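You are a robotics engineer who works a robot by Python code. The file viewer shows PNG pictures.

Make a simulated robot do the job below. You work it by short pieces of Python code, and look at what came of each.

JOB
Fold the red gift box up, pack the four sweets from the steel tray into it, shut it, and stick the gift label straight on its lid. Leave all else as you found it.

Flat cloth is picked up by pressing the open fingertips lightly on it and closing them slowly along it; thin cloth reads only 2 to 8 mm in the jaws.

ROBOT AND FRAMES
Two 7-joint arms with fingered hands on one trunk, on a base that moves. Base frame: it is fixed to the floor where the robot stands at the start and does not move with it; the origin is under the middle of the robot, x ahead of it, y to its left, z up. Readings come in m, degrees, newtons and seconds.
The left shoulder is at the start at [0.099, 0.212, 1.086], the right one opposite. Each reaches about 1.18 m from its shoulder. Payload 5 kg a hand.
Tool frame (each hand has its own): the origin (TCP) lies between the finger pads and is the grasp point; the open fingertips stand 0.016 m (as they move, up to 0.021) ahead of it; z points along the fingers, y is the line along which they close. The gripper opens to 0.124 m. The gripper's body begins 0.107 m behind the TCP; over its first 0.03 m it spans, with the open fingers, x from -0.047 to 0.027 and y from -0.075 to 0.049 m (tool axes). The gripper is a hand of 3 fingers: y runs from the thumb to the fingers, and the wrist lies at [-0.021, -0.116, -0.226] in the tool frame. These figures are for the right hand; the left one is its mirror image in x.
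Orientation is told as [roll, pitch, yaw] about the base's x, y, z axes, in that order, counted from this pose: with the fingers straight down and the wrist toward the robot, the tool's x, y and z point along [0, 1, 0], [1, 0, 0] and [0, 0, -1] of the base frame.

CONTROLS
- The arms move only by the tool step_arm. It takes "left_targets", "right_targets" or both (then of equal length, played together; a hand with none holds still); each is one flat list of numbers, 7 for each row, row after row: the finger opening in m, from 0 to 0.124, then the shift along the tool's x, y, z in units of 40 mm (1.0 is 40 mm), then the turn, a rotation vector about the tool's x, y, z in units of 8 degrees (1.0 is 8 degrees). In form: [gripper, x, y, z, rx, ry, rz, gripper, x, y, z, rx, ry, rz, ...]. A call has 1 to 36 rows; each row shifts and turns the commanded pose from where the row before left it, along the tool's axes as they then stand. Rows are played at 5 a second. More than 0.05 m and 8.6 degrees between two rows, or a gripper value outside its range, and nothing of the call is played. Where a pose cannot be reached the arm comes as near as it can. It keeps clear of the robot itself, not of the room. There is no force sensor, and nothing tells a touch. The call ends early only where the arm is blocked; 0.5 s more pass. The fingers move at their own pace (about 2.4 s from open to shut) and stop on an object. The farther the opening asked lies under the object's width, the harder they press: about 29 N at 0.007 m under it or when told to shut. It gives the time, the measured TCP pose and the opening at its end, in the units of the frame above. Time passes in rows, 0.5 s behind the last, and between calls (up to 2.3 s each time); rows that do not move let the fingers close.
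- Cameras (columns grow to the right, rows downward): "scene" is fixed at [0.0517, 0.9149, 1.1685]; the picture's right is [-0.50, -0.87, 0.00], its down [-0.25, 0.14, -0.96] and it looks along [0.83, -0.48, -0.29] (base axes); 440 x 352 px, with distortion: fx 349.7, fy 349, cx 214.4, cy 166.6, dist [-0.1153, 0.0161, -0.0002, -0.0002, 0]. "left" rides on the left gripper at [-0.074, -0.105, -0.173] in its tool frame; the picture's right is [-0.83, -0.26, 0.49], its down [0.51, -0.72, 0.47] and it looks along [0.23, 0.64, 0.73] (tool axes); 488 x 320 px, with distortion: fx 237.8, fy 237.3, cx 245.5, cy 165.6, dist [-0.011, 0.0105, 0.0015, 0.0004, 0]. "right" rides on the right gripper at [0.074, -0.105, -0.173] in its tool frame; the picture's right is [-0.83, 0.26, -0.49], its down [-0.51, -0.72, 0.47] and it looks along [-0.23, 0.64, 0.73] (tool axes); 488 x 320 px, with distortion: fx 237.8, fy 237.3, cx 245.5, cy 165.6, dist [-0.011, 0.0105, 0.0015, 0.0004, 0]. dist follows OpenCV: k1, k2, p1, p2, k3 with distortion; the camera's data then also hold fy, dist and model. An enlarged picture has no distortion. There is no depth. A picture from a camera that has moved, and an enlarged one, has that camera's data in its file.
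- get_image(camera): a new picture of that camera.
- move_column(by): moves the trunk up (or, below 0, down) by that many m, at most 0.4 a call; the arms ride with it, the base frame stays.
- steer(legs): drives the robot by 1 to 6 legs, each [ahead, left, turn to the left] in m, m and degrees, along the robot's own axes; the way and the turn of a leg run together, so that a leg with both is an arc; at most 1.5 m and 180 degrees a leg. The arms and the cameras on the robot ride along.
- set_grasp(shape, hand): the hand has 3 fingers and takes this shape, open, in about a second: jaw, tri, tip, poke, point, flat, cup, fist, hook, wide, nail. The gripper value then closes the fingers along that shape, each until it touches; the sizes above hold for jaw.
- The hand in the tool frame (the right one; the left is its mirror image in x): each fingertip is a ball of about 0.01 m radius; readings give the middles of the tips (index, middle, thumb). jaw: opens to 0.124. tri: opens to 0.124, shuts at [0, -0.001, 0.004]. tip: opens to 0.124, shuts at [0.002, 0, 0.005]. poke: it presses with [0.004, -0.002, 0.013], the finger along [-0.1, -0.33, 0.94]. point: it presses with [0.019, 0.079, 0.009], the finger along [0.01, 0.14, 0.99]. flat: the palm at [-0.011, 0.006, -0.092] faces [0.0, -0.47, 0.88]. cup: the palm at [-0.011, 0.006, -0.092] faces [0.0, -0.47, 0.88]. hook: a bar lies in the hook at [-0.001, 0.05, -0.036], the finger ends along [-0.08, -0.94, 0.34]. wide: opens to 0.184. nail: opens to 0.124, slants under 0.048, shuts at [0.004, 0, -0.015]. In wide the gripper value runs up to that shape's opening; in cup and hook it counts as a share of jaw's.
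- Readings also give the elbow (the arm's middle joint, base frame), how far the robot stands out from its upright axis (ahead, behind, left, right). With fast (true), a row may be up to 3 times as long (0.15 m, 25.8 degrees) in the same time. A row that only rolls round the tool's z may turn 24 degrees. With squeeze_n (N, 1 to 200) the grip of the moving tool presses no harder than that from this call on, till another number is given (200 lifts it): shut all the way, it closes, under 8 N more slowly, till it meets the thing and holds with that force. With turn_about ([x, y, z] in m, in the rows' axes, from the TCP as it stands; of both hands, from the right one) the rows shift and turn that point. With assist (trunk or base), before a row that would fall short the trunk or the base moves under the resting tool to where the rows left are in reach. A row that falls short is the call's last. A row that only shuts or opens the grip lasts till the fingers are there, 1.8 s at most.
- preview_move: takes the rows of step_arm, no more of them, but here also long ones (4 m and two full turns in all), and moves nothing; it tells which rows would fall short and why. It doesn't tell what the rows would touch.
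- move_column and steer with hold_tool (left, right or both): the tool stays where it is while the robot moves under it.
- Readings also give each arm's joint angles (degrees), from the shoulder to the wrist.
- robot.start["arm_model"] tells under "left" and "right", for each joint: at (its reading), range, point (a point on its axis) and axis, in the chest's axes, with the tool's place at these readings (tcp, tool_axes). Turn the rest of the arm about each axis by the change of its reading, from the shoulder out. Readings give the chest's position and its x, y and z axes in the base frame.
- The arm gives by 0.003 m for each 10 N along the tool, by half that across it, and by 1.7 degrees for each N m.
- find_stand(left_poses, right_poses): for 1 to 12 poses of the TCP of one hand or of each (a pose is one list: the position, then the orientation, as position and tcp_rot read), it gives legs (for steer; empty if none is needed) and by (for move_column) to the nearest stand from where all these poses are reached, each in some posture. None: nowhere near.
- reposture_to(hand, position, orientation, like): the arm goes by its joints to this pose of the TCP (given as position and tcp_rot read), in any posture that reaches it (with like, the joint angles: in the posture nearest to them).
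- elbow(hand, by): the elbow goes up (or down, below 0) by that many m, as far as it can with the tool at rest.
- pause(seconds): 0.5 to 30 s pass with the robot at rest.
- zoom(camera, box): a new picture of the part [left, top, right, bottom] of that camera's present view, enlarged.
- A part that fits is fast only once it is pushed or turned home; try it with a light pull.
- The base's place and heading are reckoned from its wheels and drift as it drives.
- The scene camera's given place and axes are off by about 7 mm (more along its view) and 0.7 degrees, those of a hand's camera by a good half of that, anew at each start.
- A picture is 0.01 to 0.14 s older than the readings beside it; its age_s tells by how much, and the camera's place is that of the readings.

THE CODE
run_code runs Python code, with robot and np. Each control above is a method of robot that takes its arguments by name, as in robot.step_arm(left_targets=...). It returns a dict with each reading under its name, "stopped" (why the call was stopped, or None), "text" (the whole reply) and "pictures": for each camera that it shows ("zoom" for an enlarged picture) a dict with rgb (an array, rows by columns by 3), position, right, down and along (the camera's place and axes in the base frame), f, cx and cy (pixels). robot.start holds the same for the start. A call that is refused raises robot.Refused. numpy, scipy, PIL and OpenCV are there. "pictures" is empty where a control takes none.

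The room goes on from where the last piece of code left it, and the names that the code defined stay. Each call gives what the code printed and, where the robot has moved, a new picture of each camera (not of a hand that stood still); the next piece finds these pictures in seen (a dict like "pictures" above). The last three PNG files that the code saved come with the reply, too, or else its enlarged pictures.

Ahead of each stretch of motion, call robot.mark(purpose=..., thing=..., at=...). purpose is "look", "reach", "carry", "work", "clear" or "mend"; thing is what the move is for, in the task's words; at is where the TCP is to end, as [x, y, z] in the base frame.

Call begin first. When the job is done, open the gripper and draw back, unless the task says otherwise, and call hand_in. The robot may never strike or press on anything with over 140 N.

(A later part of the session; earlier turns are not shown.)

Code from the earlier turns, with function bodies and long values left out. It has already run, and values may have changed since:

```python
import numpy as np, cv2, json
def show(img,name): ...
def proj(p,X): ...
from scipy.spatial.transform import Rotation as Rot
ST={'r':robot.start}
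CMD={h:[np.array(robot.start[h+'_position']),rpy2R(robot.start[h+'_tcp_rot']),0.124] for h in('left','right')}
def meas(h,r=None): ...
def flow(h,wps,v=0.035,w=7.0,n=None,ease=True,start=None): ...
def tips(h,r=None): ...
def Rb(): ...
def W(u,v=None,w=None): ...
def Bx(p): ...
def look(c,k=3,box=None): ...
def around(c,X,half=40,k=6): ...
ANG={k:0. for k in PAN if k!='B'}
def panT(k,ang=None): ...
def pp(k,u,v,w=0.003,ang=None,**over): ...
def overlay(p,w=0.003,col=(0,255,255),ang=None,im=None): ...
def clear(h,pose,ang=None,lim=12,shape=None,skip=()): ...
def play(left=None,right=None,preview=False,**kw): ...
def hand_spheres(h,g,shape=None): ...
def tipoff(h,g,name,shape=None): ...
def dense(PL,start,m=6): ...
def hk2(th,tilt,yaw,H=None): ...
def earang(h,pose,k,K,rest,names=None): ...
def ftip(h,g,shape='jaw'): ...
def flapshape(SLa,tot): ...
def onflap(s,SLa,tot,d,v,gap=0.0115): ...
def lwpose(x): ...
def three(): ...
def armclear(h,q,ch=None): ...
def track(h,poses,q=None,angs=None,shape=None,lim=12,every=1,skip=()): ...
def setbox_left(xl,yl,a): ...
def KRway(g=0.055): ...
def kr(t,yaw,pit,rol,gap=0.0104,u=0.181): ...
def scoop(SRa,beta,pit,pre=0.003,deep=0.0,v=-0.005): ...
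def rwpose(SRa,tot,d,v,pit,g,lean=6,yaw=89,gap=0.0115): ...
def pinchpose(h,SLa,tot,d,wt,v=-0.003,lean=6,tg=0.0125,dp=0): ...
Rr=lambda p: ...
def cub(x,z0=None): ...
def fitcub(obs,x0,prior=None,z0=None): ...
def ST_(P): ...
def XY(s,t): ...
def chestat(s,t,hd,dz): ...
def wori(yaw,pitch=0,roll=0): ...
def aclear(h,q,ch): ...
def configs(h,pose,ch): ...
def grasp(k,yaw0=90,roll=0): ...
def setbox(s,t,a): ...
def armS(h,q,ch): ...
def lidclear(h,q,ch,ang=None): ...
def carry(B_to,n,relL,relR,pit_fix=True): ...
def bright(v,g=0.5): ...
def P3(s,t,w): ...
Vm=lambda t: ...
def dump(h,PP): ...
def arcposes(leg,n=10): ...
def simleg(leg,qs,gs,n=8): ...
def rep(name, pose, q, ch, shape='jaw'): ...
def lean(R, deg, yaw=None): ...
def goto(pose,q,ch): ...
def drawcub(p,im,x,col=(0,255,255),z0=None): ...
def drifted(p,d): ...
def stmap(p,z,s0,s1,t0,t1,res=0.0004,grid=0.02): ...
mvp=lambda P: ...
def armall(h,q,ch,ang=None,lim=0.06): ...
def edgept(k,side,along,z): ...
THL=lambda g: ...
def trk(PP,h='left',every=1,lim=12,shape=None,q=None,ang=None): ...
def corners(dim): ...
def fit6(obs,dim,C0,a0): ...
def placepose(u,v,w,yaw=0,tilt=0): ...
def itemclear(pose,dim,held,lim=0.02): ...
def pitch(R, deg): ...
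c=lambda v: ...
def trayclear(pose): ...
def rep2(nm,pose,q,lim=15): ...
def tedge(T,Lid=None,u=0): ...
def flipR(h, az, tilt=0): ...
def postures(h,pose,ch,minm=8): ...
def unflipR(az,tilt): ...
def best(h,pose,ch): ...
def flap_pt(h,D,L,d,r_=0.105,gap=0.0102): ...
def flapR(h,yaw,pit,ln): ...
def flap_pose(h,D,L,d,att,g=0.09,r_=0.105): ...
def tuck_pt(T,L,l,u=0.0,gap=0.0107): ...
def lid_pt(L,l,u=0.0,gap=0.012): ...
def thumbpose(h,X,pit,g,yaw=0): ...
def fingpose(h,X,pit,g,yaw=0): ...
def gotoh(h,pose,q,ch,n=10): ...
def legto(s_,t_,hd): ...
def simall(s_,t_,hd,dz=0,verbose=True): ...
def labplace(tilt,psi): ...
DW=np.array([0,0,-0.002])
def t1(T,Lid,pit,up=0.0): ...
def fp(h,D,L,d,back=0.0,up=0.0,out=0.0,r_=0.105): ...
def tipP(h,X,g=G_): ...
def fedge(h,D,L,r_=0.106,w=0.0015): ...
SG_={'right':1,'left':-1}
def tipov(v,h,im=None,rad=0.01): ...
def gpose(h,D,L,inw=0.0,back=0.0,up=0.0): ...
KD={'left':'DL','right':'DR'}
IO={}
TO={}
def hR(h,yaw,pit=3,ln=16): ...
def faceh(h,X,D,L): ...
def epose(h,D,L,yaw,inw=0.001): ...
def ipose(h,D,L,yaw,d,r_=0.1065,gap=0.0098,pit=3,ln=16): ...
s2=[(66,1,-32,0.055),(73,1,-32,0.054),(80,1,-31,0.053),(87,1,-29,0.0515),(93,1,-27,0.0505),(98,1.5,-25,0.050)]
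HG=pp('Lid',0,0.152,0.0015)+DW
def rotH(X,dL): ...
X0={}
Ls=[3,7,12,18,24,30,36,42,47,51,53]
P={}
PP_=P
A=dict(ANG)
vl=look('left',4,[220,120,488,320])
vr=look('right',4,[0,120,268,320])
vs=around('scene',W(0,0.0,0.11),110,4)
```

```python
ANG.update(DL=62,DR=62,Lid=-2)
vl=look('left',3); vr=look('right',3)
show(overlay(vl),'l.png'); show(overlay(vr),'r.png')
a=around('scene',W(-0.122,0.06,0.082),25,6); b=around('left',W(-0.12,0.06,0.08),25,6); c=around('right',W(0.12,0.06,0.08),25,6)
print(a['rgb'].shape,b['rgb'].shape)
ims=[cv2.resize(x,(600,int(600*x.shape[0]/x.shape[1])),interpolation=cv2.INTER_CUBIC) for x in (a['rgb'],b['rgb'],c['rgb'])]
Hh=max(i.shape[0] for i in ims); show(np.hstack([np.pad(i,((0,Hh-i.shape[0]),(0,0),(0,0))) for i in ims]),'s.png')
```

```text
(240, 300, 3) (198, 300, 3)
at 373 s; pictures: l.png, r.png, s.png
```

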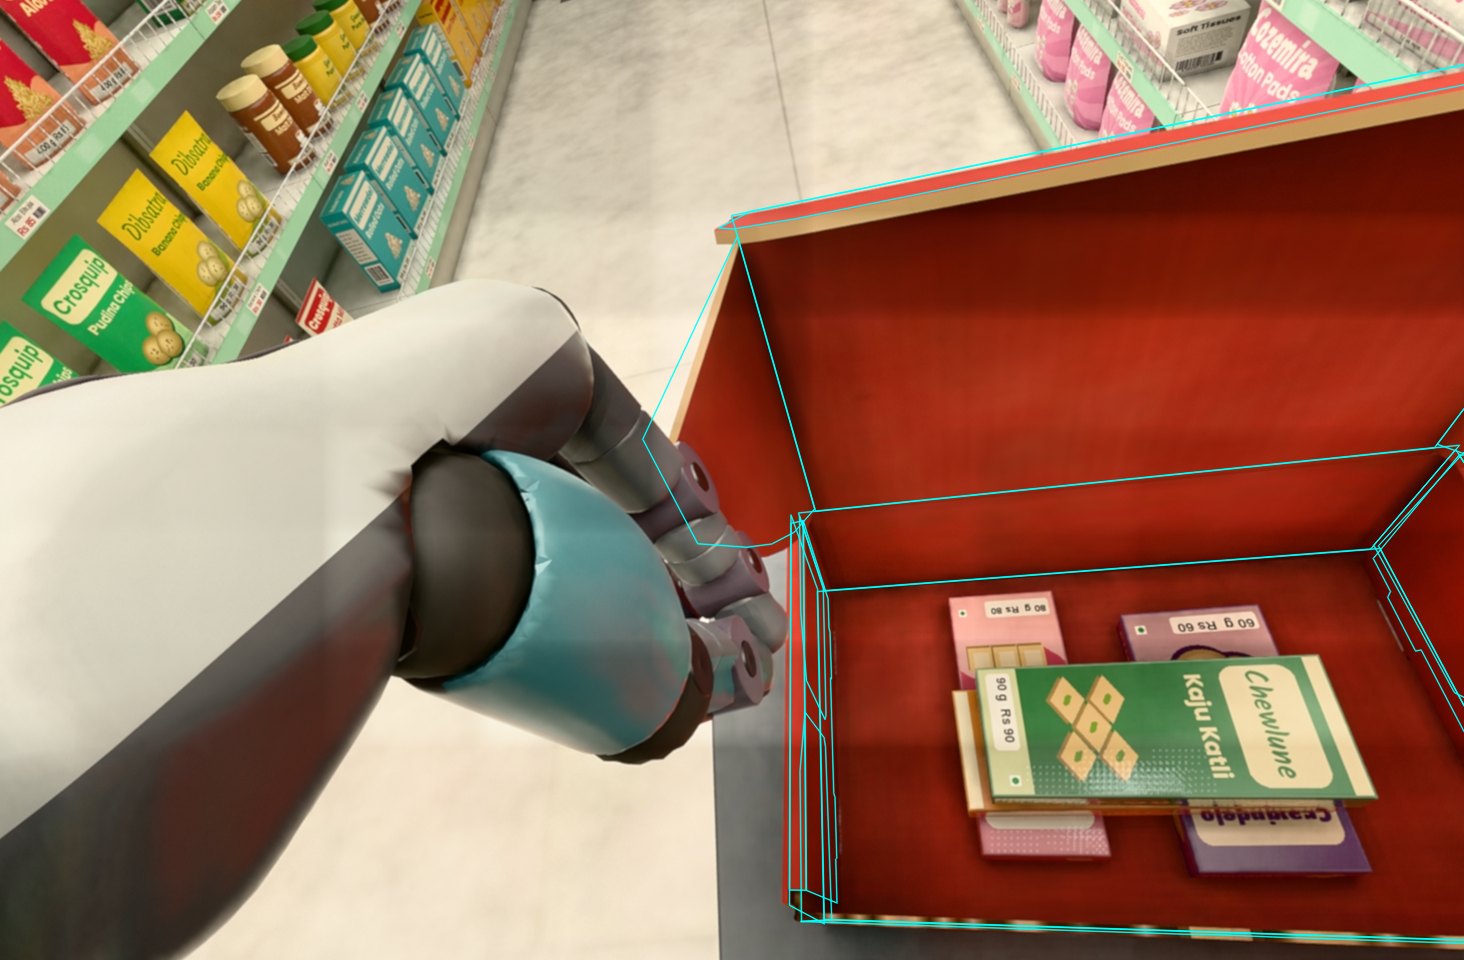

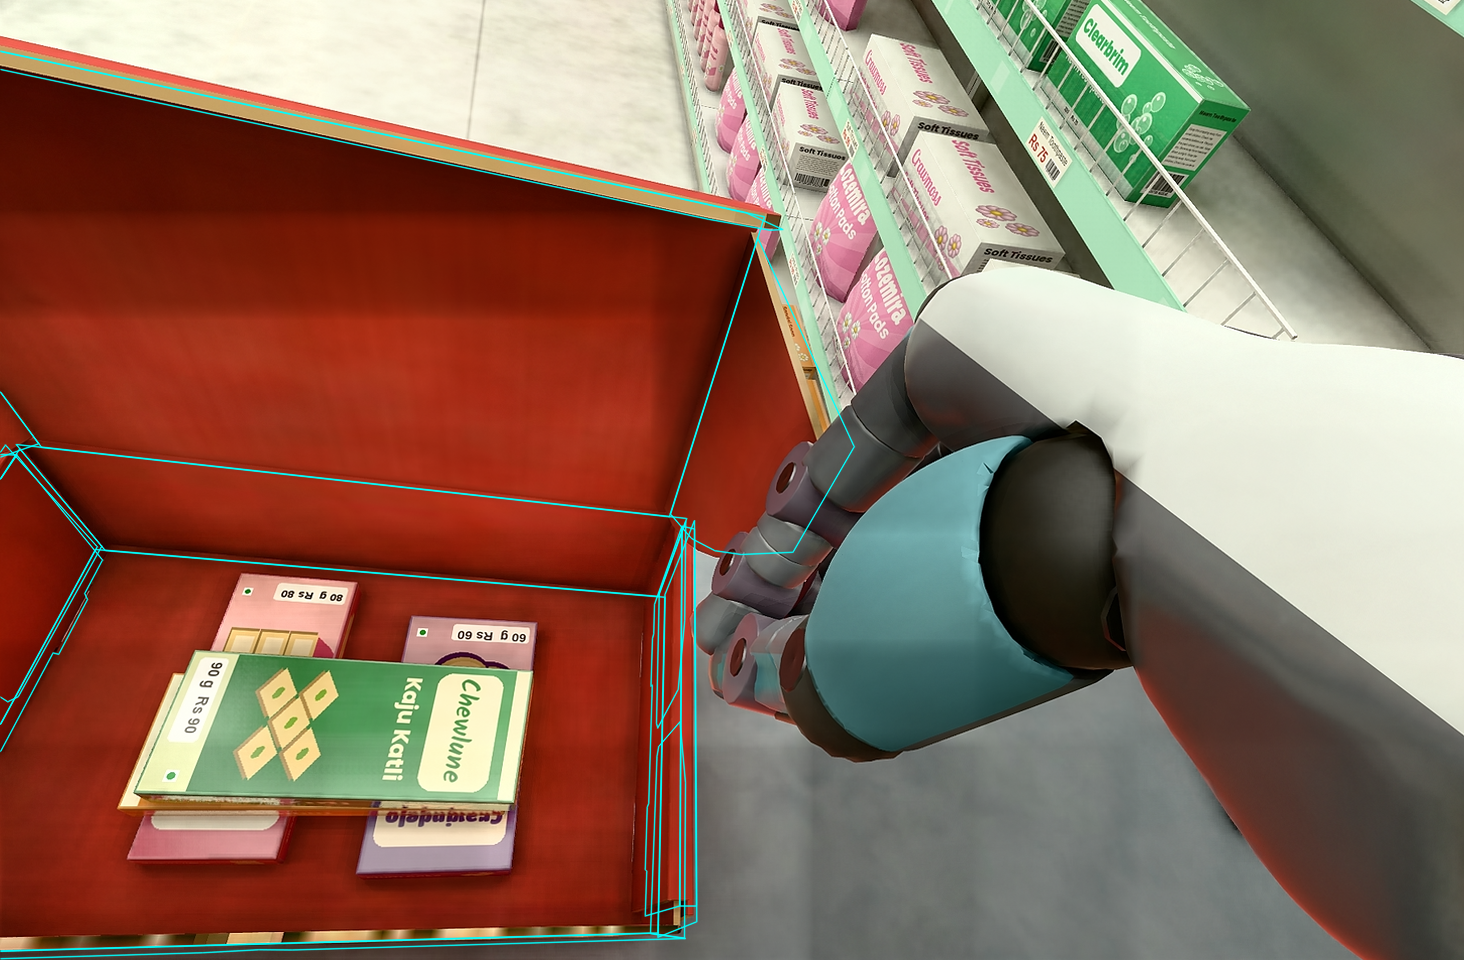

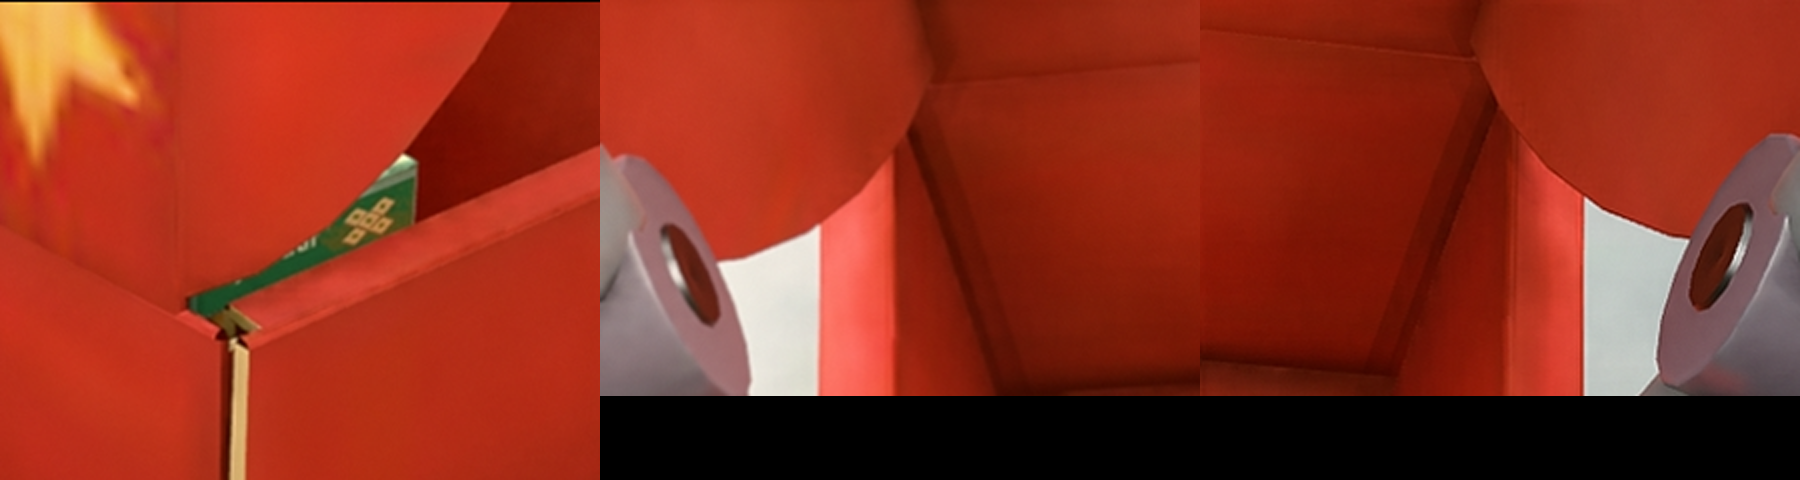

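```python
vs=around('scene',W(0,0.0,0.11),110,4)
def edgeang(v,h,px,py):
    # flap angle at which its top edge passes through the pixel
    best=None
    for D in np.arange(50,100,0.5):
        k=KD[h]; a=proj(v,W(pp(k,SG_[h]*0.1175,0.294,**{k:D}))); b=proj(v,W(pp(k,SG_[h]*0.1825,0.2715,**{k:D})))
        e=abs(np.cross(b-a,np.array([px,py])-a))/np.linalg.norm(b-a)
        if best is None or e<best[0]: best=(e,D)
    return best
print(edgeang(vl,'left',679,440),edgeang(vr,'right',818+7,434+4))
ANG.update(DL=72,DR=70)
for h in KD: print(h,clear(h,(*meas(h),0.0),lim=25))
for g in (0.0,0.045):
    n,Pp,rr=hand_spheres('right',g); 
    print(g,[(k,np.round(p*1000).astype(int).tolist(),round(x*1000,1)) for k,p,x in zip(n,Pp,rr)][::2])
show(overlay(vs),'s.png')
```

```text
(np.float64(0.7262976076845655), np.float64(72.5)) (np.float64(0.20768522829129932), np.float64(69.5))
left {'DL': (-9, 'idx2')}
right {'DR': (-11, 'idx2')}
0.0 [('idx1', [12, 38, -97], np.float64(13.0)), ('idx1', [11, 41, -74], np.float64(13.0)), ('idx1', [10, 43, -51], np.float64(13.0)), ('idx2', [10, 45, -39], np.float64(12.0)), ('idx2', [9, 35, -24], np.float64(11.5)), ('idx2', [8, 25, -8], np.float64(11.0)), ('idx3', [8, 17, -2], np.float64(10.0)), ('mid1', [-20, 38, -97], np.float64(13.0)), ('mid1', [-19, 41, -74], np.float64(13.0)), ('mid1', [-18, 43, -51], np.float64(13.0)), ('mid2', [-18, 45, -39], np.float64(12.0)), ('mid2', [-17, 35, -24], np.float64(11.5)), ('mid2', [-16, 25, -8], np.float64(11.0)), ('mid3', [-16, 17, -2], np.float64(10.0)), ('th1', [0, -45, -115], np.float64(18.0)), ('th1', [0, -39, -89], np.float64(17.0)), ('th1', [0, -34, -62], np.float64(16.0)), ('th2', [0, -31, -52], np.float64(12.0)), ('th2', [0, -27, -32], np.float64(12.0)), ('th3', [0, -24, -22], np.float64(10.5)), ('th3',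 [0, -15, -5], np.float64(10.5)), ('palm', [-24, -60, -150], np.float64(25.0)), ('palm', [-22, -32, -135], np.float64(22.3)), ('palm', [-20, -3, -119], np.float64(19.7)), ('palm', [-18, 25, -104], np.float64(17.0)), ('palm', [7, -46, -142], np.float64(23.7)), ('palm', [9, -18, -127], np.float64(21.0)), ('palm', [11, 11, -112], np.float64(18.3)), ('collar', [-21, -80, -175], np.float64(40.0)), ('cam', [0, -90, -175], np.float64(10.0)), ('cam', [39, -102, -179], np.float64(10.0)), ('cam', [78, -113, -183], np.float64(24.0))]
0.045 [('idx1', [12, 38, -97], np.float64(13.0)), ('idx1', [11, 47, -76], np.float64(13.0)), ('idx1', [10, 56, -54], np.float64(13.0)), ('idx2', [10, 61, -44], np.float64(12.0)), ('idx2', [9, 53, -27], np.float64(11.5)), ('idx2', [8, 46, -10], np.float64(11.0)), ('idx3', [8, 39, -3], np.float64(10.0)), ('mid1', [-20, 38, -97], np.float64(13.0)), ('mid1', [-19, 47, -76], np.float64(13.0)), ('mid1', [-18, 56, -54], np.float64(13.0)), ('mid2', [-17, 61, -44], np.float64(12.0)), ('mid2', [-17, 53, -27], np.float64(11.5)), ('mid2', [-16, 46, -10], np.float64(11.0)), ('mid3', [-16, 39, -3], np.float64(10.0)), ('th1', [0, -45, -115], np.float64(18.0)), ('th1', [0, -51, -89], np.float64(17.0)), ('th1', [0, -57, -62], np.float64(16.0)), ('th2', [0, -54, -53], np.float64(12.0)), ('th2', [0, -46, -34], np.float64(12.0)), ('th3', [0, -42, -24], np.float64(10.5)), ('th3', [0, -36, -6], np.float64(10.5)), ('palm', [-24, -60, -150], np.float64(25.0)), ('palm', [-22, -32, -135], np.float64(22.3)), ('palm', [-20, -3, -119], np.float64(19.7)), ('palm', [-18, 25, -104], np.float64(17.0)), ('palm', [7, -46, -142], np.float64(23.7)), ('palm', [9, -18, -127], np.float64(21.0)), ('palm', [11, 11, -112], np.float64(18.3)), ('collar', [-21, -80, -175], np.float64(40.0)), ('cam',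 [0, -90, -175], np.float64(10.0)), ('cam', [39, -102, -179], np.float64(10.0)), ('cam', [78, -113, -183], np.float64(24.0))]
at 375 s; pictures: s.png
```

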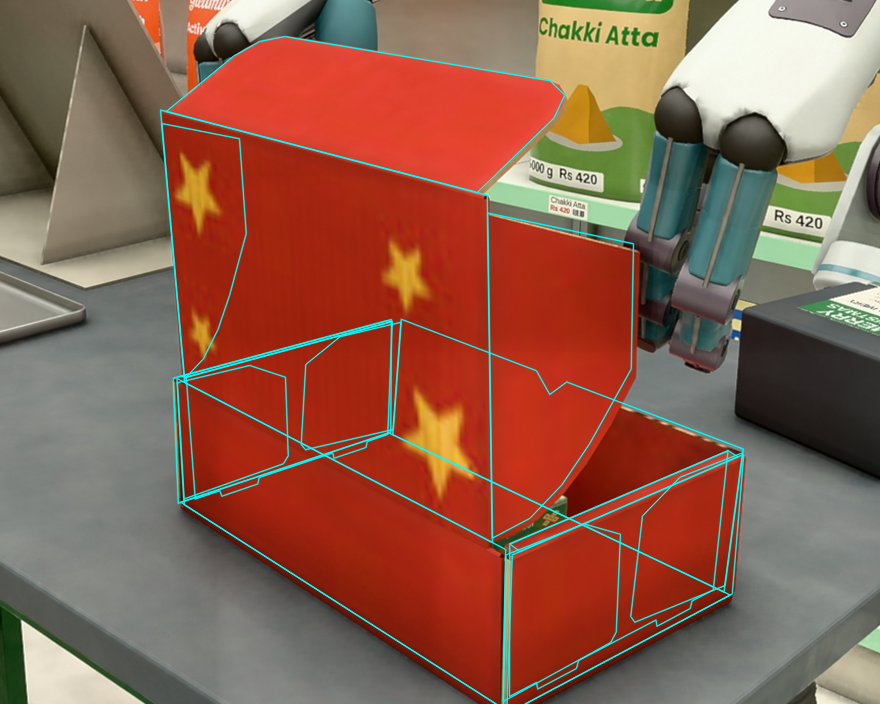

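```python
from scipy.optimize import brentq
def lidh(X,L):
    a=dict(ANG); a['Lid']=L; T=panT('Lid',a); q=T[:3,:3].T@(X-DW-T[:3,3]); return -q[2],q[0],q[1]-0.152
def sR(h,L,yaw,prel,ln):
    return Rb()@Rot.from_rotvec([np.radians(L),0,0]).as_matrix()@Rb().T@hR(h,yaw,prel,ln)
def spose(h,D,L,d,r_,yaw=18,prel=18,ln=10,gapT=0.0108,gapI=0.0098,g=None,Lh=None):
    R=sR(h,L if Lh is None else Lh,yaw,prel,ln); Xt=W(flap_pt(h,D,L,d,r_,gapT)+DW)
    f=lambda g_: lidh(Bx(Xt+R@(tipoff(h,g_,'idxtip','jaw')-tipoff(h,g_,'thtip','jaw'))),L)[0]-gapI
    if g is None: g=brentq(f,0.0,0.124)
    return (Xt-R@tipoff(h,g,'thtip','jaw'),R,g)
def sinfo(h,p_,D,L,lim=14):
    out=[np.round(np.array(lidh(Bx(p_[0]+p_[1]@tipoff(h,p_[2],n,'jaw')),L))*1000).astype(int).tolist() for n in('idxtip','midtip')]
    return round(p_[2],4),out,'th',np.round(Bx(p_[0]+p_[1]@tipoff(h,p_[2],'thtip','jaw'))*1000).astype(int).tolist(),clear(h,p_,{'DL':D,'DR':D,'Lid':L},lim=lim)
for h in KD:
    Q=[]
    for D,L,d,r_,prel in [(95,0,0.045,0.112,18),(95,12,0.045,0.106,15),(95,24,0.045,0.1,11),(95,36,0.045,0.098,6),(95,48,0.043,0.1,0),(95,56,0.04,0.105,-6)]:
        p_=spose(h,D,L,d,r_,prel=prel); Q.append(p_); print(h,L,*sinfo(h,p_,D,L))
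    q=trk(flow(h,[Q[0]]),h,100,lim=-99); trk(Q,h,1,lim=-99,q=q)
```

```text
left 0 0.0485 [[10, -103, 137], [17, -126, 133]] th [-127, 34, 189] {'Lid': (0, 'idxtip'), 'DL': (0, 'thtip'), 'T': (6, 'idx3')}
left 12 0.0475 [[10, -102, 128], [17, -125, 124]] th [-127, 13, 172] {'Lid': (-1, 'idxtip'), 'DL': (0, 'thtip'), 'T': (9, 'idx2')}
left 24 0.0464 [[10, -102, 117], [17, -124, 113]] th [-127, -3, 151] {'Lid': (-1, 'idxtip'), 'DL': (0, 'thtip'), 'T': (11, 'idx2')}
left 36 0.0455 [[10, -101, 109], [17, -123, 105]] th [-127, -16, 131] {'Lid': (-1, 'idxtip'), 'DL': (0, 'thtip')}
left 48 0.0431 [[10, -100, 104], [17, -123, 101]] th [-127, -25, 113] {'Lid': (-2, 'idxtip'), 'DL': (0, 'thtip')}
left 56 0.0403 [[10, -100, 103], [17, -123, 99]] th [-128, -31, 103] {'Lid': (-2, 'idxtip'), 'DL': (0, 'thtip'), 'PL': (12, 'thtip'), 'IL': (14, 'thtip')}
0 [0.037 0.383 0.161] 0.004  [ 74  42 -35 101  43 -80  51] 34 arm {} {}
6 [0.053 0.458 0.204] 0.049  [ 76  42 -35  91  60 -54  10] 52 arm {} {}
0 [0.053 0.458 0.204] 0.049  [ 76  42 -35  91  60 -54  10] 52 arm {} {}
1 [0.051 0.434 0.191] 0.047  [ 68  45 -33  99  55 -44  11] 45 arm {} {}
2 [0.049 0.414 0.173] 0.046  [ 61  47 -30 103  48 -35  11] 40 arm {} {}
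3 [0.049 0.398 0.155] 0.046  [ 54  46 -28 106  40 -27  11] 38 arm {} {}
4 [0.048 0.386 0.138] 0.043  [ 48  45 -25 107  32 -20  11] 36 arm {} {}
5 [0.047 0.377 0.128] 0.04  [ 44  43 -22 108  28 -19  10] 35 arm {} {}
right 0 0.0485 [[10, 103, 137], [17, 126, 133]] th [127, 34, 189] {'Lid': (0, 'idxtip'), 'DR': (0, 'thtip'), 'T': (6, 'idx3')}
right 12 0.0475 [[10, 102, 128], [17, 125, 124]] th [127, 13, 172] {'Lid': (-1, 'idxtip'), 'DR': (0, 'thtip'), 'T': (9, 'idx2')}
right 24 0.0464 [[10, 102, 117], [17, 124, 113]] th [127, -3, 151] {'Lid': (-1, 'idxtip'), 'DR': (0, 'thtip'), 'T': (11, 'idx2')}
right 36 0.0455 [[10, 101, 109], [17, 123, 105]] th [127, -16, 131] {'Lid': (-1, 'idxtip'), 'DR': (0, 'thtip')}
right 48 0.0431 [[10, 100, 104], [17, 123, 101]] th [127, -25, 113] {'Lid': (-2, 'idxtip'), 'DR': (0, 'thtip')}
right 56 0.0403 [[10, 100, 103], [17, 123, 99]] th [128, -31, 103] {'Lid': (-2, 'idxtip'), 'DR': (0, 'thtip'), 'PR': (12, 'thtip'), 'IR': (13, 'thtip')}
0 [0.293 0.362 0.16 ] 0.004  [ 89  29 -61 104  33 -91  85] 24 arm {} {}
6 [0.292 0.436 0.204] 0.049  [ 92  35 -64 100  32 -59  57] 44 arm {} {}
0 [0.292 0.436 0.204] 0.049  [ 92  35 -64 100  32 -59  57] 44 arm {} {}
1 [0.289 0.412 0.191] 0.047  [ 87  37 -65 106  18 -57  62] 37 arm {} {}
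2 [0.287 0.392 0.173] 0.046  [ 82  38 -66 110   4 -56  66] 33 arm {} {}
3 [0.285 0.377 0.155] 0.046  [ 78  38 -66 113 -10 -55  69] 31 arm {} {}
4 [0.283 0.364 0.138] 0.043  [ 74  37 -67 113 -22 -55  71] 30 arm {} {}
5 [0.283 0.356 0.128] 0.04  [ 72  37 -68 113 -26 -56  71] 30 arm {} {}
at 375 s; pictures: none, as the robot has not moved
```

```python
def ixp(h,X,yaw,pit,ln,g):
    R=hR(h,yaw,pit,ln); return (W([SG_[h]*X[0],X[1],X[2]])-R@tipoff(h,g,'idxtip','jaw'),R,g)
ANG.update(DL=63,DR=63)
P={}
for h in KD:
    wp=[ixp(h,(0.146,-0.016,0.159),-14,4,16,0.006),ixp(h,(0.172,0.015,0.182),-2,10,14,0.026),ixp(h,(0.163,0.072,0.204),11,16,11,0.048),ixp(h,(0.135,0.100,0.212),18,18,10,0.054)]
    P[h]=flow(h,wp,v=0.022,w=6,n=11)
    trk(P[h],h,1,lim=14,shape='jaw')
play(P['left'],P['right'],preview=True)
```

```text
0 [0.027 0.371 0.158] 0.002  [ 73  43 -35 103  44 -81  52] 33 arm {} {'DL': (-6, 'idx1')}
1 [0.012 0.367 0.161] 0.006  [ 71  45 -33 103  46 -79  49] 36 arm {} {'DL': (6, 'idx1')}
2 [0.001 0.372 0.166] 0.012  [ 71  47 -33 103  48 -75  44] 40 arm {} {'DL': (12, 'idx2')}
3 [-0.009  0.381  0.173] 0.019  [ 71  48 -32 102  49 -71  39] 42 arm {} {}
4 [-0.013  0.391  0.18 ] 0.026  [ 71  48 -32 101  51 -67  35] 43 arm {} {}
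5 [-0.013  0.403  0.186] 0.032  [ 71  48 -32  99  53 -64  29] 44 arm {} {'DL': (11, 'idxtip')}
6 [-0.01   0.419  0.191] 0.039  [ 72  47 -32  97  55 -61  24] 47 arm {} {}
7 [-0.007  0.436  0.195] 0.046  [ 73  46 -32  94  57 -58  18] 49 arm {} {}
8 [-0.001  0.449  0.199] 0.05  [ 74  45 -32  91  60 -56  12] 52 arm {} {}
9 [0.013 0.46  0.201] 0.053  [ 75  43 -33  89  62 -55   8] 54 arm {} {'DL': (7, 'thtip')}
10 [0.02  0.465 0.202] 0.054  [ 76  42 -33  88  63 -54   6] 55 arm {} {'Lid': (10, 'idxtip'), 'DL': (3, 'thtip')}
0 [0.3   0.348 0.157] 0.002  [ 88  30 -60 106  34 -93  87] 22 arm {} {'DR': (-8, 'idx1')}
1 [0.313 0.34  0.161] 0.005  [ 87  33 -60 108  34 -91  85] 24 arm {} {'DR': (5, 'idx1')}
2 [0.325 0.34  0.166] 0.012  [ 87  35 -60 110  34 -88  82] 27 arm {} {'DR': (12, 'idx2')}
3 [0.336 0.347 0.173] 0.018  [ 87  37 -60 111  33 -84  79] 31 arm {} {}
4 [0.344 0.357 0.18 ] 0.025  [ 88  38 -61 111  32 -80  75] 33 arm {} {}
5 [0.346 0.37  0.186] 0.032  [ 88  39 -61 110  32 -76  71] 34 arm {} {'DR': (12, 'idxtip')}
6 [0.347 0.387 0.191] 0.039  [ 89  39 -61 108  32 -71  67] 36 arm {} {}
7 [0.346 0.403 0.195] 0.046  [ 89  40 -62 106  32 -66  63] 38 arm {} {}
8 [0.342 0.417 0.198] 0.05  [ 90  39 -62 104  33 -62  60] 40 arm {} {}
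9 [0.331 0.431 0.201] 0.053  [ 90  38 -62 101  34 -59  57] 42 arm {} {'DR': (7, 'thtip')}
10 [0.325 0.437 0.202] 0.054  [ 91  38 -63 100  34 -57  55] 43 arm {} {'Lid': (10, 'idxtip'), 'DR': (3, 'thtip')}
11 rows; every row is in reach
left fingertips at the last pose, as now bent (base frame): [[0.479, 0.586, 1.021], [0.456, 0.588, 1.016], [0.47, 0.578, 1.018]]
right fingertips at the last pose, as now bent (base frame): [[0.759, 0.632, 1.02], [0.781, 0.643, 1.015], [0.772, 0.628, 1.016]]
at 377 s; pictures: scene
```

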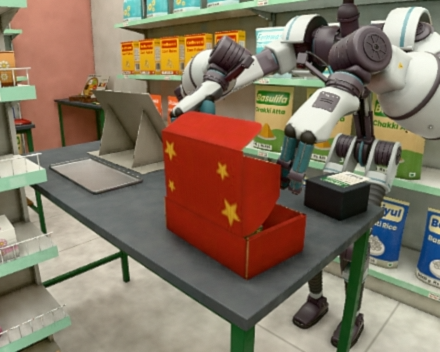

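```python
robot.mark(purpose='mend',thing='new hold on the lid and dust flaps of the gift box',at=[float(x) for x in P['right'][-1][0]])
r=play(P['left'],P['right'],squeeze_n=15)
for h in ['left','right']:
    print(h,np.round(Bx(meas(h)[0]),4),np.round(Bx(tips(h)),4),r[h+'_fingertips'])
vl=look('left',4,[220,120,488,320]); vr=look('right',4,[0,120,268,320])
show(overlay(vl),'l.png'); show(overlay(vr),'r.png')
vs=around('scene',W(0,0.0,0.13),110,4); show(overlay(vs),'s.png')
```

```text
t=379.7 stopped: None
  left [0.4696 0.5796 1.0211] rot [-10.1, -20.7, 85.3] w 0.0488 err mm [-0.  -0.   0.2] deg 0.2 elbow [0.3557, -0.0153, 1.0317] q [76.1, 42.3, -33.3, 88.6, 62.8, -54.3, 5.9]
  right [0.7701 0.6298 1.0211] rot [10.0, -20.7, 114.3] w 0.0484 err mm [-0.6 -1.5  0.2] deg 0.2 elbow [1.2986, 0.3119, 1.0926] q [90.9, 37.4, -62.8, 100.3, 33.9, -57.7, 55.2]
left [-0.1528  0.0683  0.202 ] [[-0.1356  0.098   0.2113]
 [-0.1583  0.1068  0.2068]
 [-0.16    0.0373  0.1868]] [[-0.0086, 0.0342, 0.0045], [0.0161, 0.0353, 0.0054], [-0.0002, -0.0351, 0.003]]
right [0.1519 0.0669 0.202 ] [[0.1344 0.0972 0.2118]
 [0.1574 0.1042 0.2075]
 [0.1591 0.0363 0.1869]] [[0.0087, 0.035, 0.0043], [-0.0157, 0.0344, 0.0044], [0.0002, -0.0348, 0.0031]]
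at 380 s; pictures: scene, right, left, l.png, r.png, s.png
```

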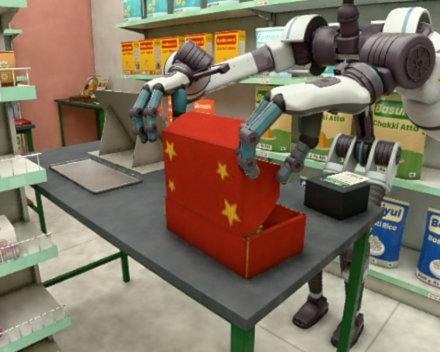

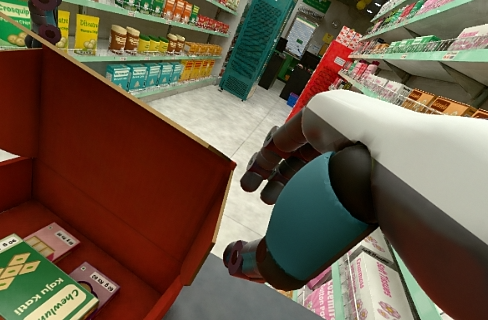

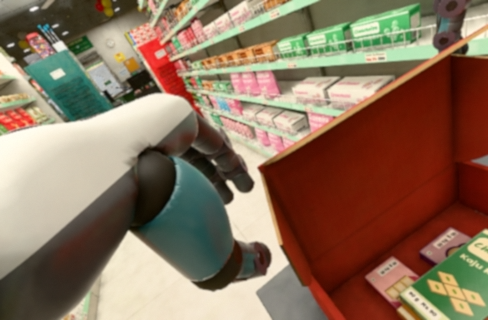

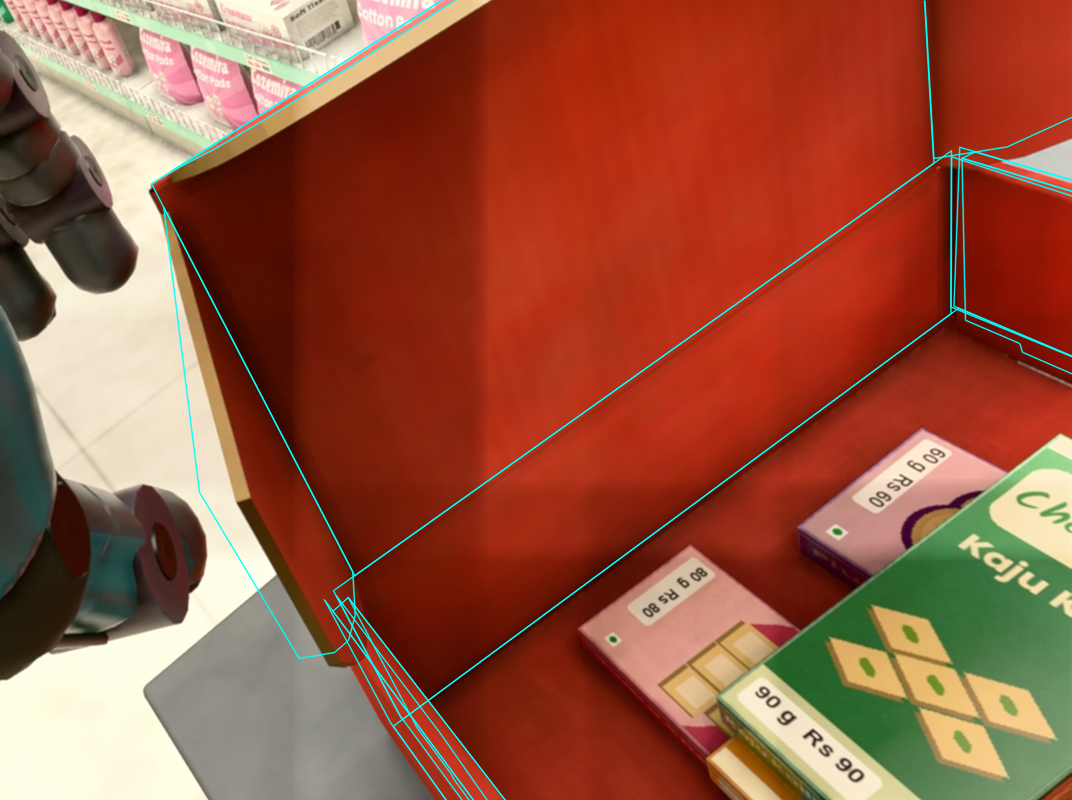

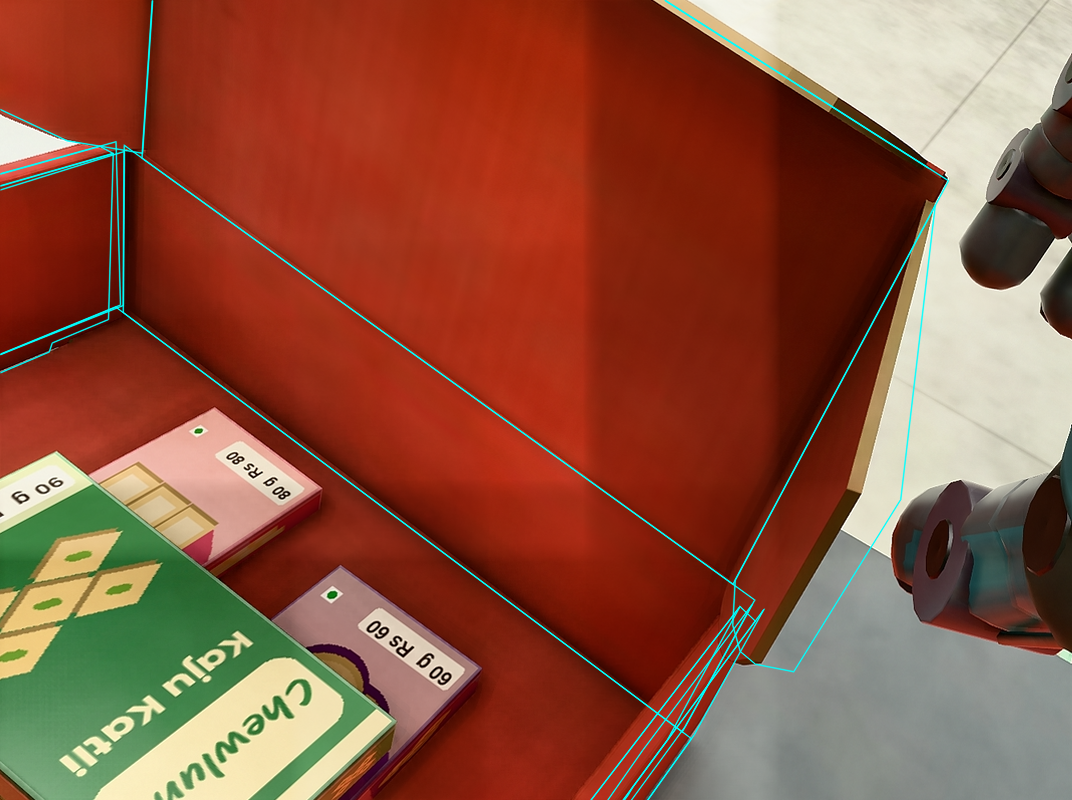

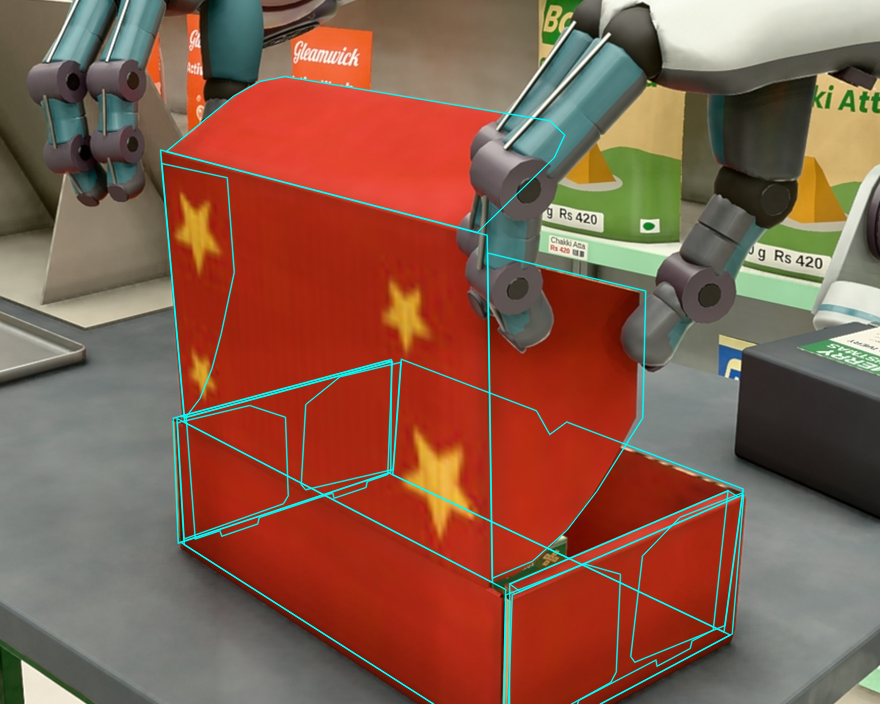

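```python
ANG.update(DL=71,DR=71)
r=robot.pause(seconds=0.5); ST['r']=r
TT={h:np.array(r[h+'_fingertips']) for h in KD}; print(TT,[r[h+'_opening'] if h+'_opening' in r else None for h in KD])
def spose2(h,D,L,ri,prel=18,yaw=18,ln=10,gapI=0.0098,gapT=0.0108,g=0.054,du=0.0):
    R=sR(h,L,yaw,prel,ln); Xi=pp('Lid',SG_[h]*0.1,0.152+ri,-gapI,Lid=L)+DW
    off=Rb().T@R@(TT[h][2]-TT[h][0])
    f=lambda s: faceh(h,Xi+off+[SG_[h]*s,0,0],D,L)[0]-gapT
    s=brentq(f,-0.05,0.08); Xi=Xi+[SG_[h]*(s+du),0,0]
    return (W(Xi)-R@TT[h][0],R,g)
seqA=[(72,-2,0.136,18,0.0125),(80,-2,0.136,18,0.0125),(88,-2,0.136,18,0.012),(94,-1,0.136,18,0.011),(96,2,0.135,18,0.0098),(96,6,0.132,17,0.0098),(96,10,0.129,16,0.0098),(96,15,0.125,15,0.0098),(96,20,0.121,13.5,0.0098),(96,24,0.119,12,0.0098)]
P={h:[spose2(h,D,L,ri,pr_,gapI=gi) for D,L,ri,pr_,gi in seqA] for h in KD}
for h in KD:
    for s,p_ in zip(seqA,P[h]): print(h,s[:2],np.round(Bx(p_[0]+p_[1]@TT[h][0]),4),np.round(faceh(h,Bx(p_[0]+p_[1]@TT[h][2]),*s[:2]),4),clear(h,(p_[0],p_[1],0.049),{'DL':s[0],'DR':s[0],'Lid':s[1]},lim=8))
play(P['left'],P['right'],preview=True)
```

```text
{'left': array([[-0.0092,  0.0373,  0.0034],
       [ 0.0157,  0.0371,  0.0047],
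       [ 0.0007, -0.0373,  0.0028]]), 'right': array([[ 0.0092,  0.0368,  0.0038],
       [-0.0166,  0.0369,  0.0052],
       [ 0.0005, -0.0379,  0.0029]])} [None, None]
left (72, -2) [-0.1208  0.101   0.2114] [0.0108 0.0555 0.1071] {'Lid': (1, 'idxtip'), 'DL': (0, 'thtip')}
left (80, -2) [-0.1131  0.101   0.2114] [0.0108 0.0517 0.1071] {'Lid': (0, 'idxtip'), 'DL': (-1, 'thtip'), 'T': (8, 'idx3')}
left (88, -2) [-0.106   0.1005  0.2115] [0.0108 0.0495 0.1071] {'Lid': (0, 'idxtip'), 'DL': (-1, 'thtip'), 'T': (7, 'idx3')}
left (94, -1) [-0.1008  0.0971  0.2119] [0.0108 0.0492 0.1071] {'Lid': (-1, 'idxtip'), 'DL': (-1, 'thtip'), 'T': (6, 'idx3')}
left (96, 2) [-0.099   0.0888  0.2117] [0.0108 0.0501 0.1061] {'Lid': (-3, 'idxtip'), 'DL': (-1, 'thtip'), 'T': (5, 'idx2')}
left (96, 6) [-0.0986  0.0796  0.2091] [0.0108 0.0504 0.1043] {'Lid': (-3, 'idxtip'), 'DL': (-1, 'thtip'), 'T': (6, 'idx2')}
left (96, 10) [-0.0982  0.0708  0.2059] [0.0108 0.0508 0.1025] {'Lid': (-3, 'idxtip'), 'DL': (-1, 'thtip'), 'T': (6, 'idx2')}
left (96, 15) [-0.0979  0.0605  0.2009] [0.0108 0.0512 0.0997] {'Lid': (-3, 'idxtip'), 'DL': (-1, 'thtip'), 'T': (6, 'idx2')}
left (96, 20) [-0.0974  0.051   0.1951] [0.0108 0.0516 0.0976] {'Lid': (-3, 'idxtip'), 'DL': (-1, 'thtip'), 'T': (7, 'idx2')}
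left (96, 24) [-0.0969  0.0436  0.1911] [0.0108 0.0521 0.0974] {'Lid': (-4, 'idxtip'), 'DL': (-1, 'thtip'), 'T': (8, 'idx2')}
right (72, -2) [0.122  0.101  0.2114] [0.0108 0.0561 0.1075] {'Lid': (2, 'idxtip'), 'DR': (1, 'thtip')}
right (80, -2) [0.1142 0.101  0.2114] [0.0108 0.0523 0.1075] {'Lid': (1, 'idxtip'), 'DR': (1, 'thtip'), 'T': (8, 'idx3')}
right (88, -2) [0.107  0.1005 0.2115] [0.0108 0.0501 0.1075] {'Lid': (0, 'idxtip'), 'DR': (0, 'thtip'), 'T': (7, 'idx3')}
right (94, -1) [0.1018 0.0971 0.2119] [0.0108 0.0497 0.1075] {'Lid': (-1, 'idxtip'), 'DR': (0, 'thtip'), 'T': (6, 'idx3')}
right (96, 2) [0.0999 0.0888 0.2117] [0.0108 0.0506 0.1065] {'Lid': (-2, 'idxtip'), 'DR': (0, 'thtip'), 'T': (5, 'idx2')}
right (96, 6) [0.0996 0.0796 0.2091] [0.0108 0.051  0.1047] {'Lid': (-2, 'idxtip'), 'DR': (0, 'thtip'), 'T': (6, 'idx2')}
right (96, 10) [0.0992 0.0708 0.2059] [0.0108 0.0514 0.103 ] {'Lid': (-3, 'idxtip'), 'DR': (0, 'thtip'), 'T': (6, 'idx2')}
right (96, 15) [0.0988 0.0605 0.2009] [0.0108 0.0517 0.1002] {'Lid': (-3, 'idxtip'), 'DR': (0, 'thtip'), 'T': (6, 'idx2')}
right (96, 20) [0.0983 0.051  0.1951] [0.0108 0.0522 0.098 ] {'Lid': (-3, 'idxtip'), 'DR': (0, 'thtip'), 'T': (8, 'idx2')}
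right (96, 24) [0.0978 0.0436 0.1911] [0.0108 0.0526 0.0979] {'Lid': (-3, 'idxtip'), 'DR': (0, 'thtip')}
10 rows; every row is in reach
left fingertips at the last pose, as now bent (base frame): [[0.53, 0.565, 1.01], [0.505, 0.57, 1.008], [0.511, 0.509, 0.965]]
right fingertips at the last pose, as now bent (base frame): [[0.721, 0.597, 1.01], [0.742, 0.61, 1.009], [0.758, 0.549, 0.965]]
at 380 s; pictures: scene, right, left
```

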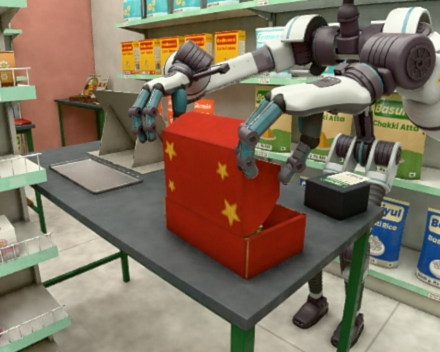

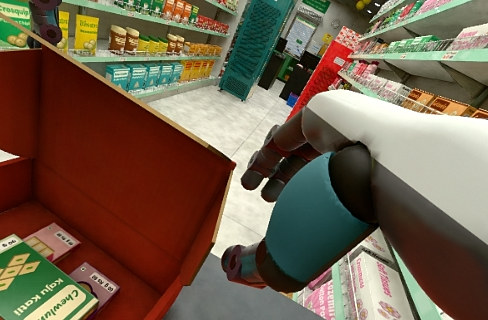

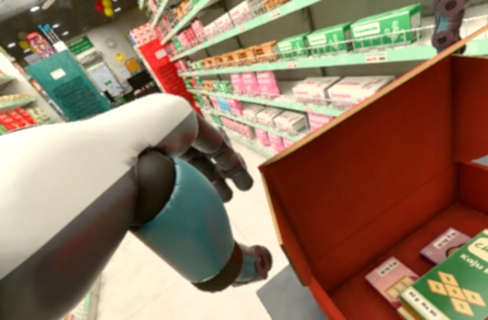

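```python
TT0={h:TT[h].copy() for h in KD}
def setTT(g):
    for h in KD:
        TT[h]=TT0[h].copy(); e=(0.054-g)/2; TT[h][:2,1]-=e; TT[h][2,1]+=e
P={h:[] for h in KD}
gs=[0.050,0.047,0.047,0.047,0.047,0.047,0.047,0.047,0.047,0.047]
for (D,L,ri,pr_,gi),g in zip(seqA,gs):
    setTT(g)
    for h in KD: P[h].append(spose2(h,D,L,ri,pr_,gapI=gi,g=g))
robot.mark(purpose='work',thing='lower the lid of the gift box with its dust flaps inside',at=[float(x) for x in P['right'][-1][0]])
r=play(P['left'],P['right'])
A=dict(ANG); A.update(DL=96,DR=96,Lid=24)
for h in ['left','right']:
    print(h,np.round(Bx(meas(h)[0]),4),np.round(Bx(tips(h)),4),r[h+'_fingertips'])
vl=look('left',4,[220,120,488,320]); vr=look('right',4,[0,120,268,320])
show(overlay(vl,ang=A),'l.png'); show(overlay(vr,ang=A),'r.png')
vs=around('scene',W(0,0.0,0.13),110,4); show(overlay(vs,ang=A),'s.png')
```

```text
t=382.7 stopped: None
  left [0.512  0.538  0.9935] rot [-2.1, -38.1, 80.3] w 0.037 err mm [-0.5  0.3  1.5] deg 0.4 elbow [0.353, -0.1014, 0.9801] q [59.9, 45.9, -29.5, 103.4, 47.7, -33.7, 10.5]
  right [0.7464 0.5763 0.9934] rot [2.2, -37.9, 119.0] w 0.0402 err mm [ 1.2 -1.4  0.8] deg 0.3 elbow [1.3071, 0.277, 1.0238] q [80.2, 37.1, -63.6, 110.7, 2.1, -55.2, 65.3]
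left [-0.118   0.0201  0.1744] [[-0.1021  0.0389  0.1876]
 [-0.1246  0.0476  0.1872]
 [-0.1236  0.0027  0.1573]] [[-0.0086, 0.0263, 0.0041], [0.0155, 0.0266, 0.004], [-0.0005, -0.0249, 0.0022]]
right [0.1195 0.0182 0.1743] [[ 0.1034  0.0366  0.1876]
 [ 0.1256  0.0481  0.1885]
 [ 0.127  -0.0018  0.1537]] [[0.009, 0.0261, 0.0038], [-0.0158, 0.0294, 0.0042], [-0.0006, -0.0295, 0.0031]]
at 383 s; pictures: scene, right, left, l.png, r.png, s.png
```

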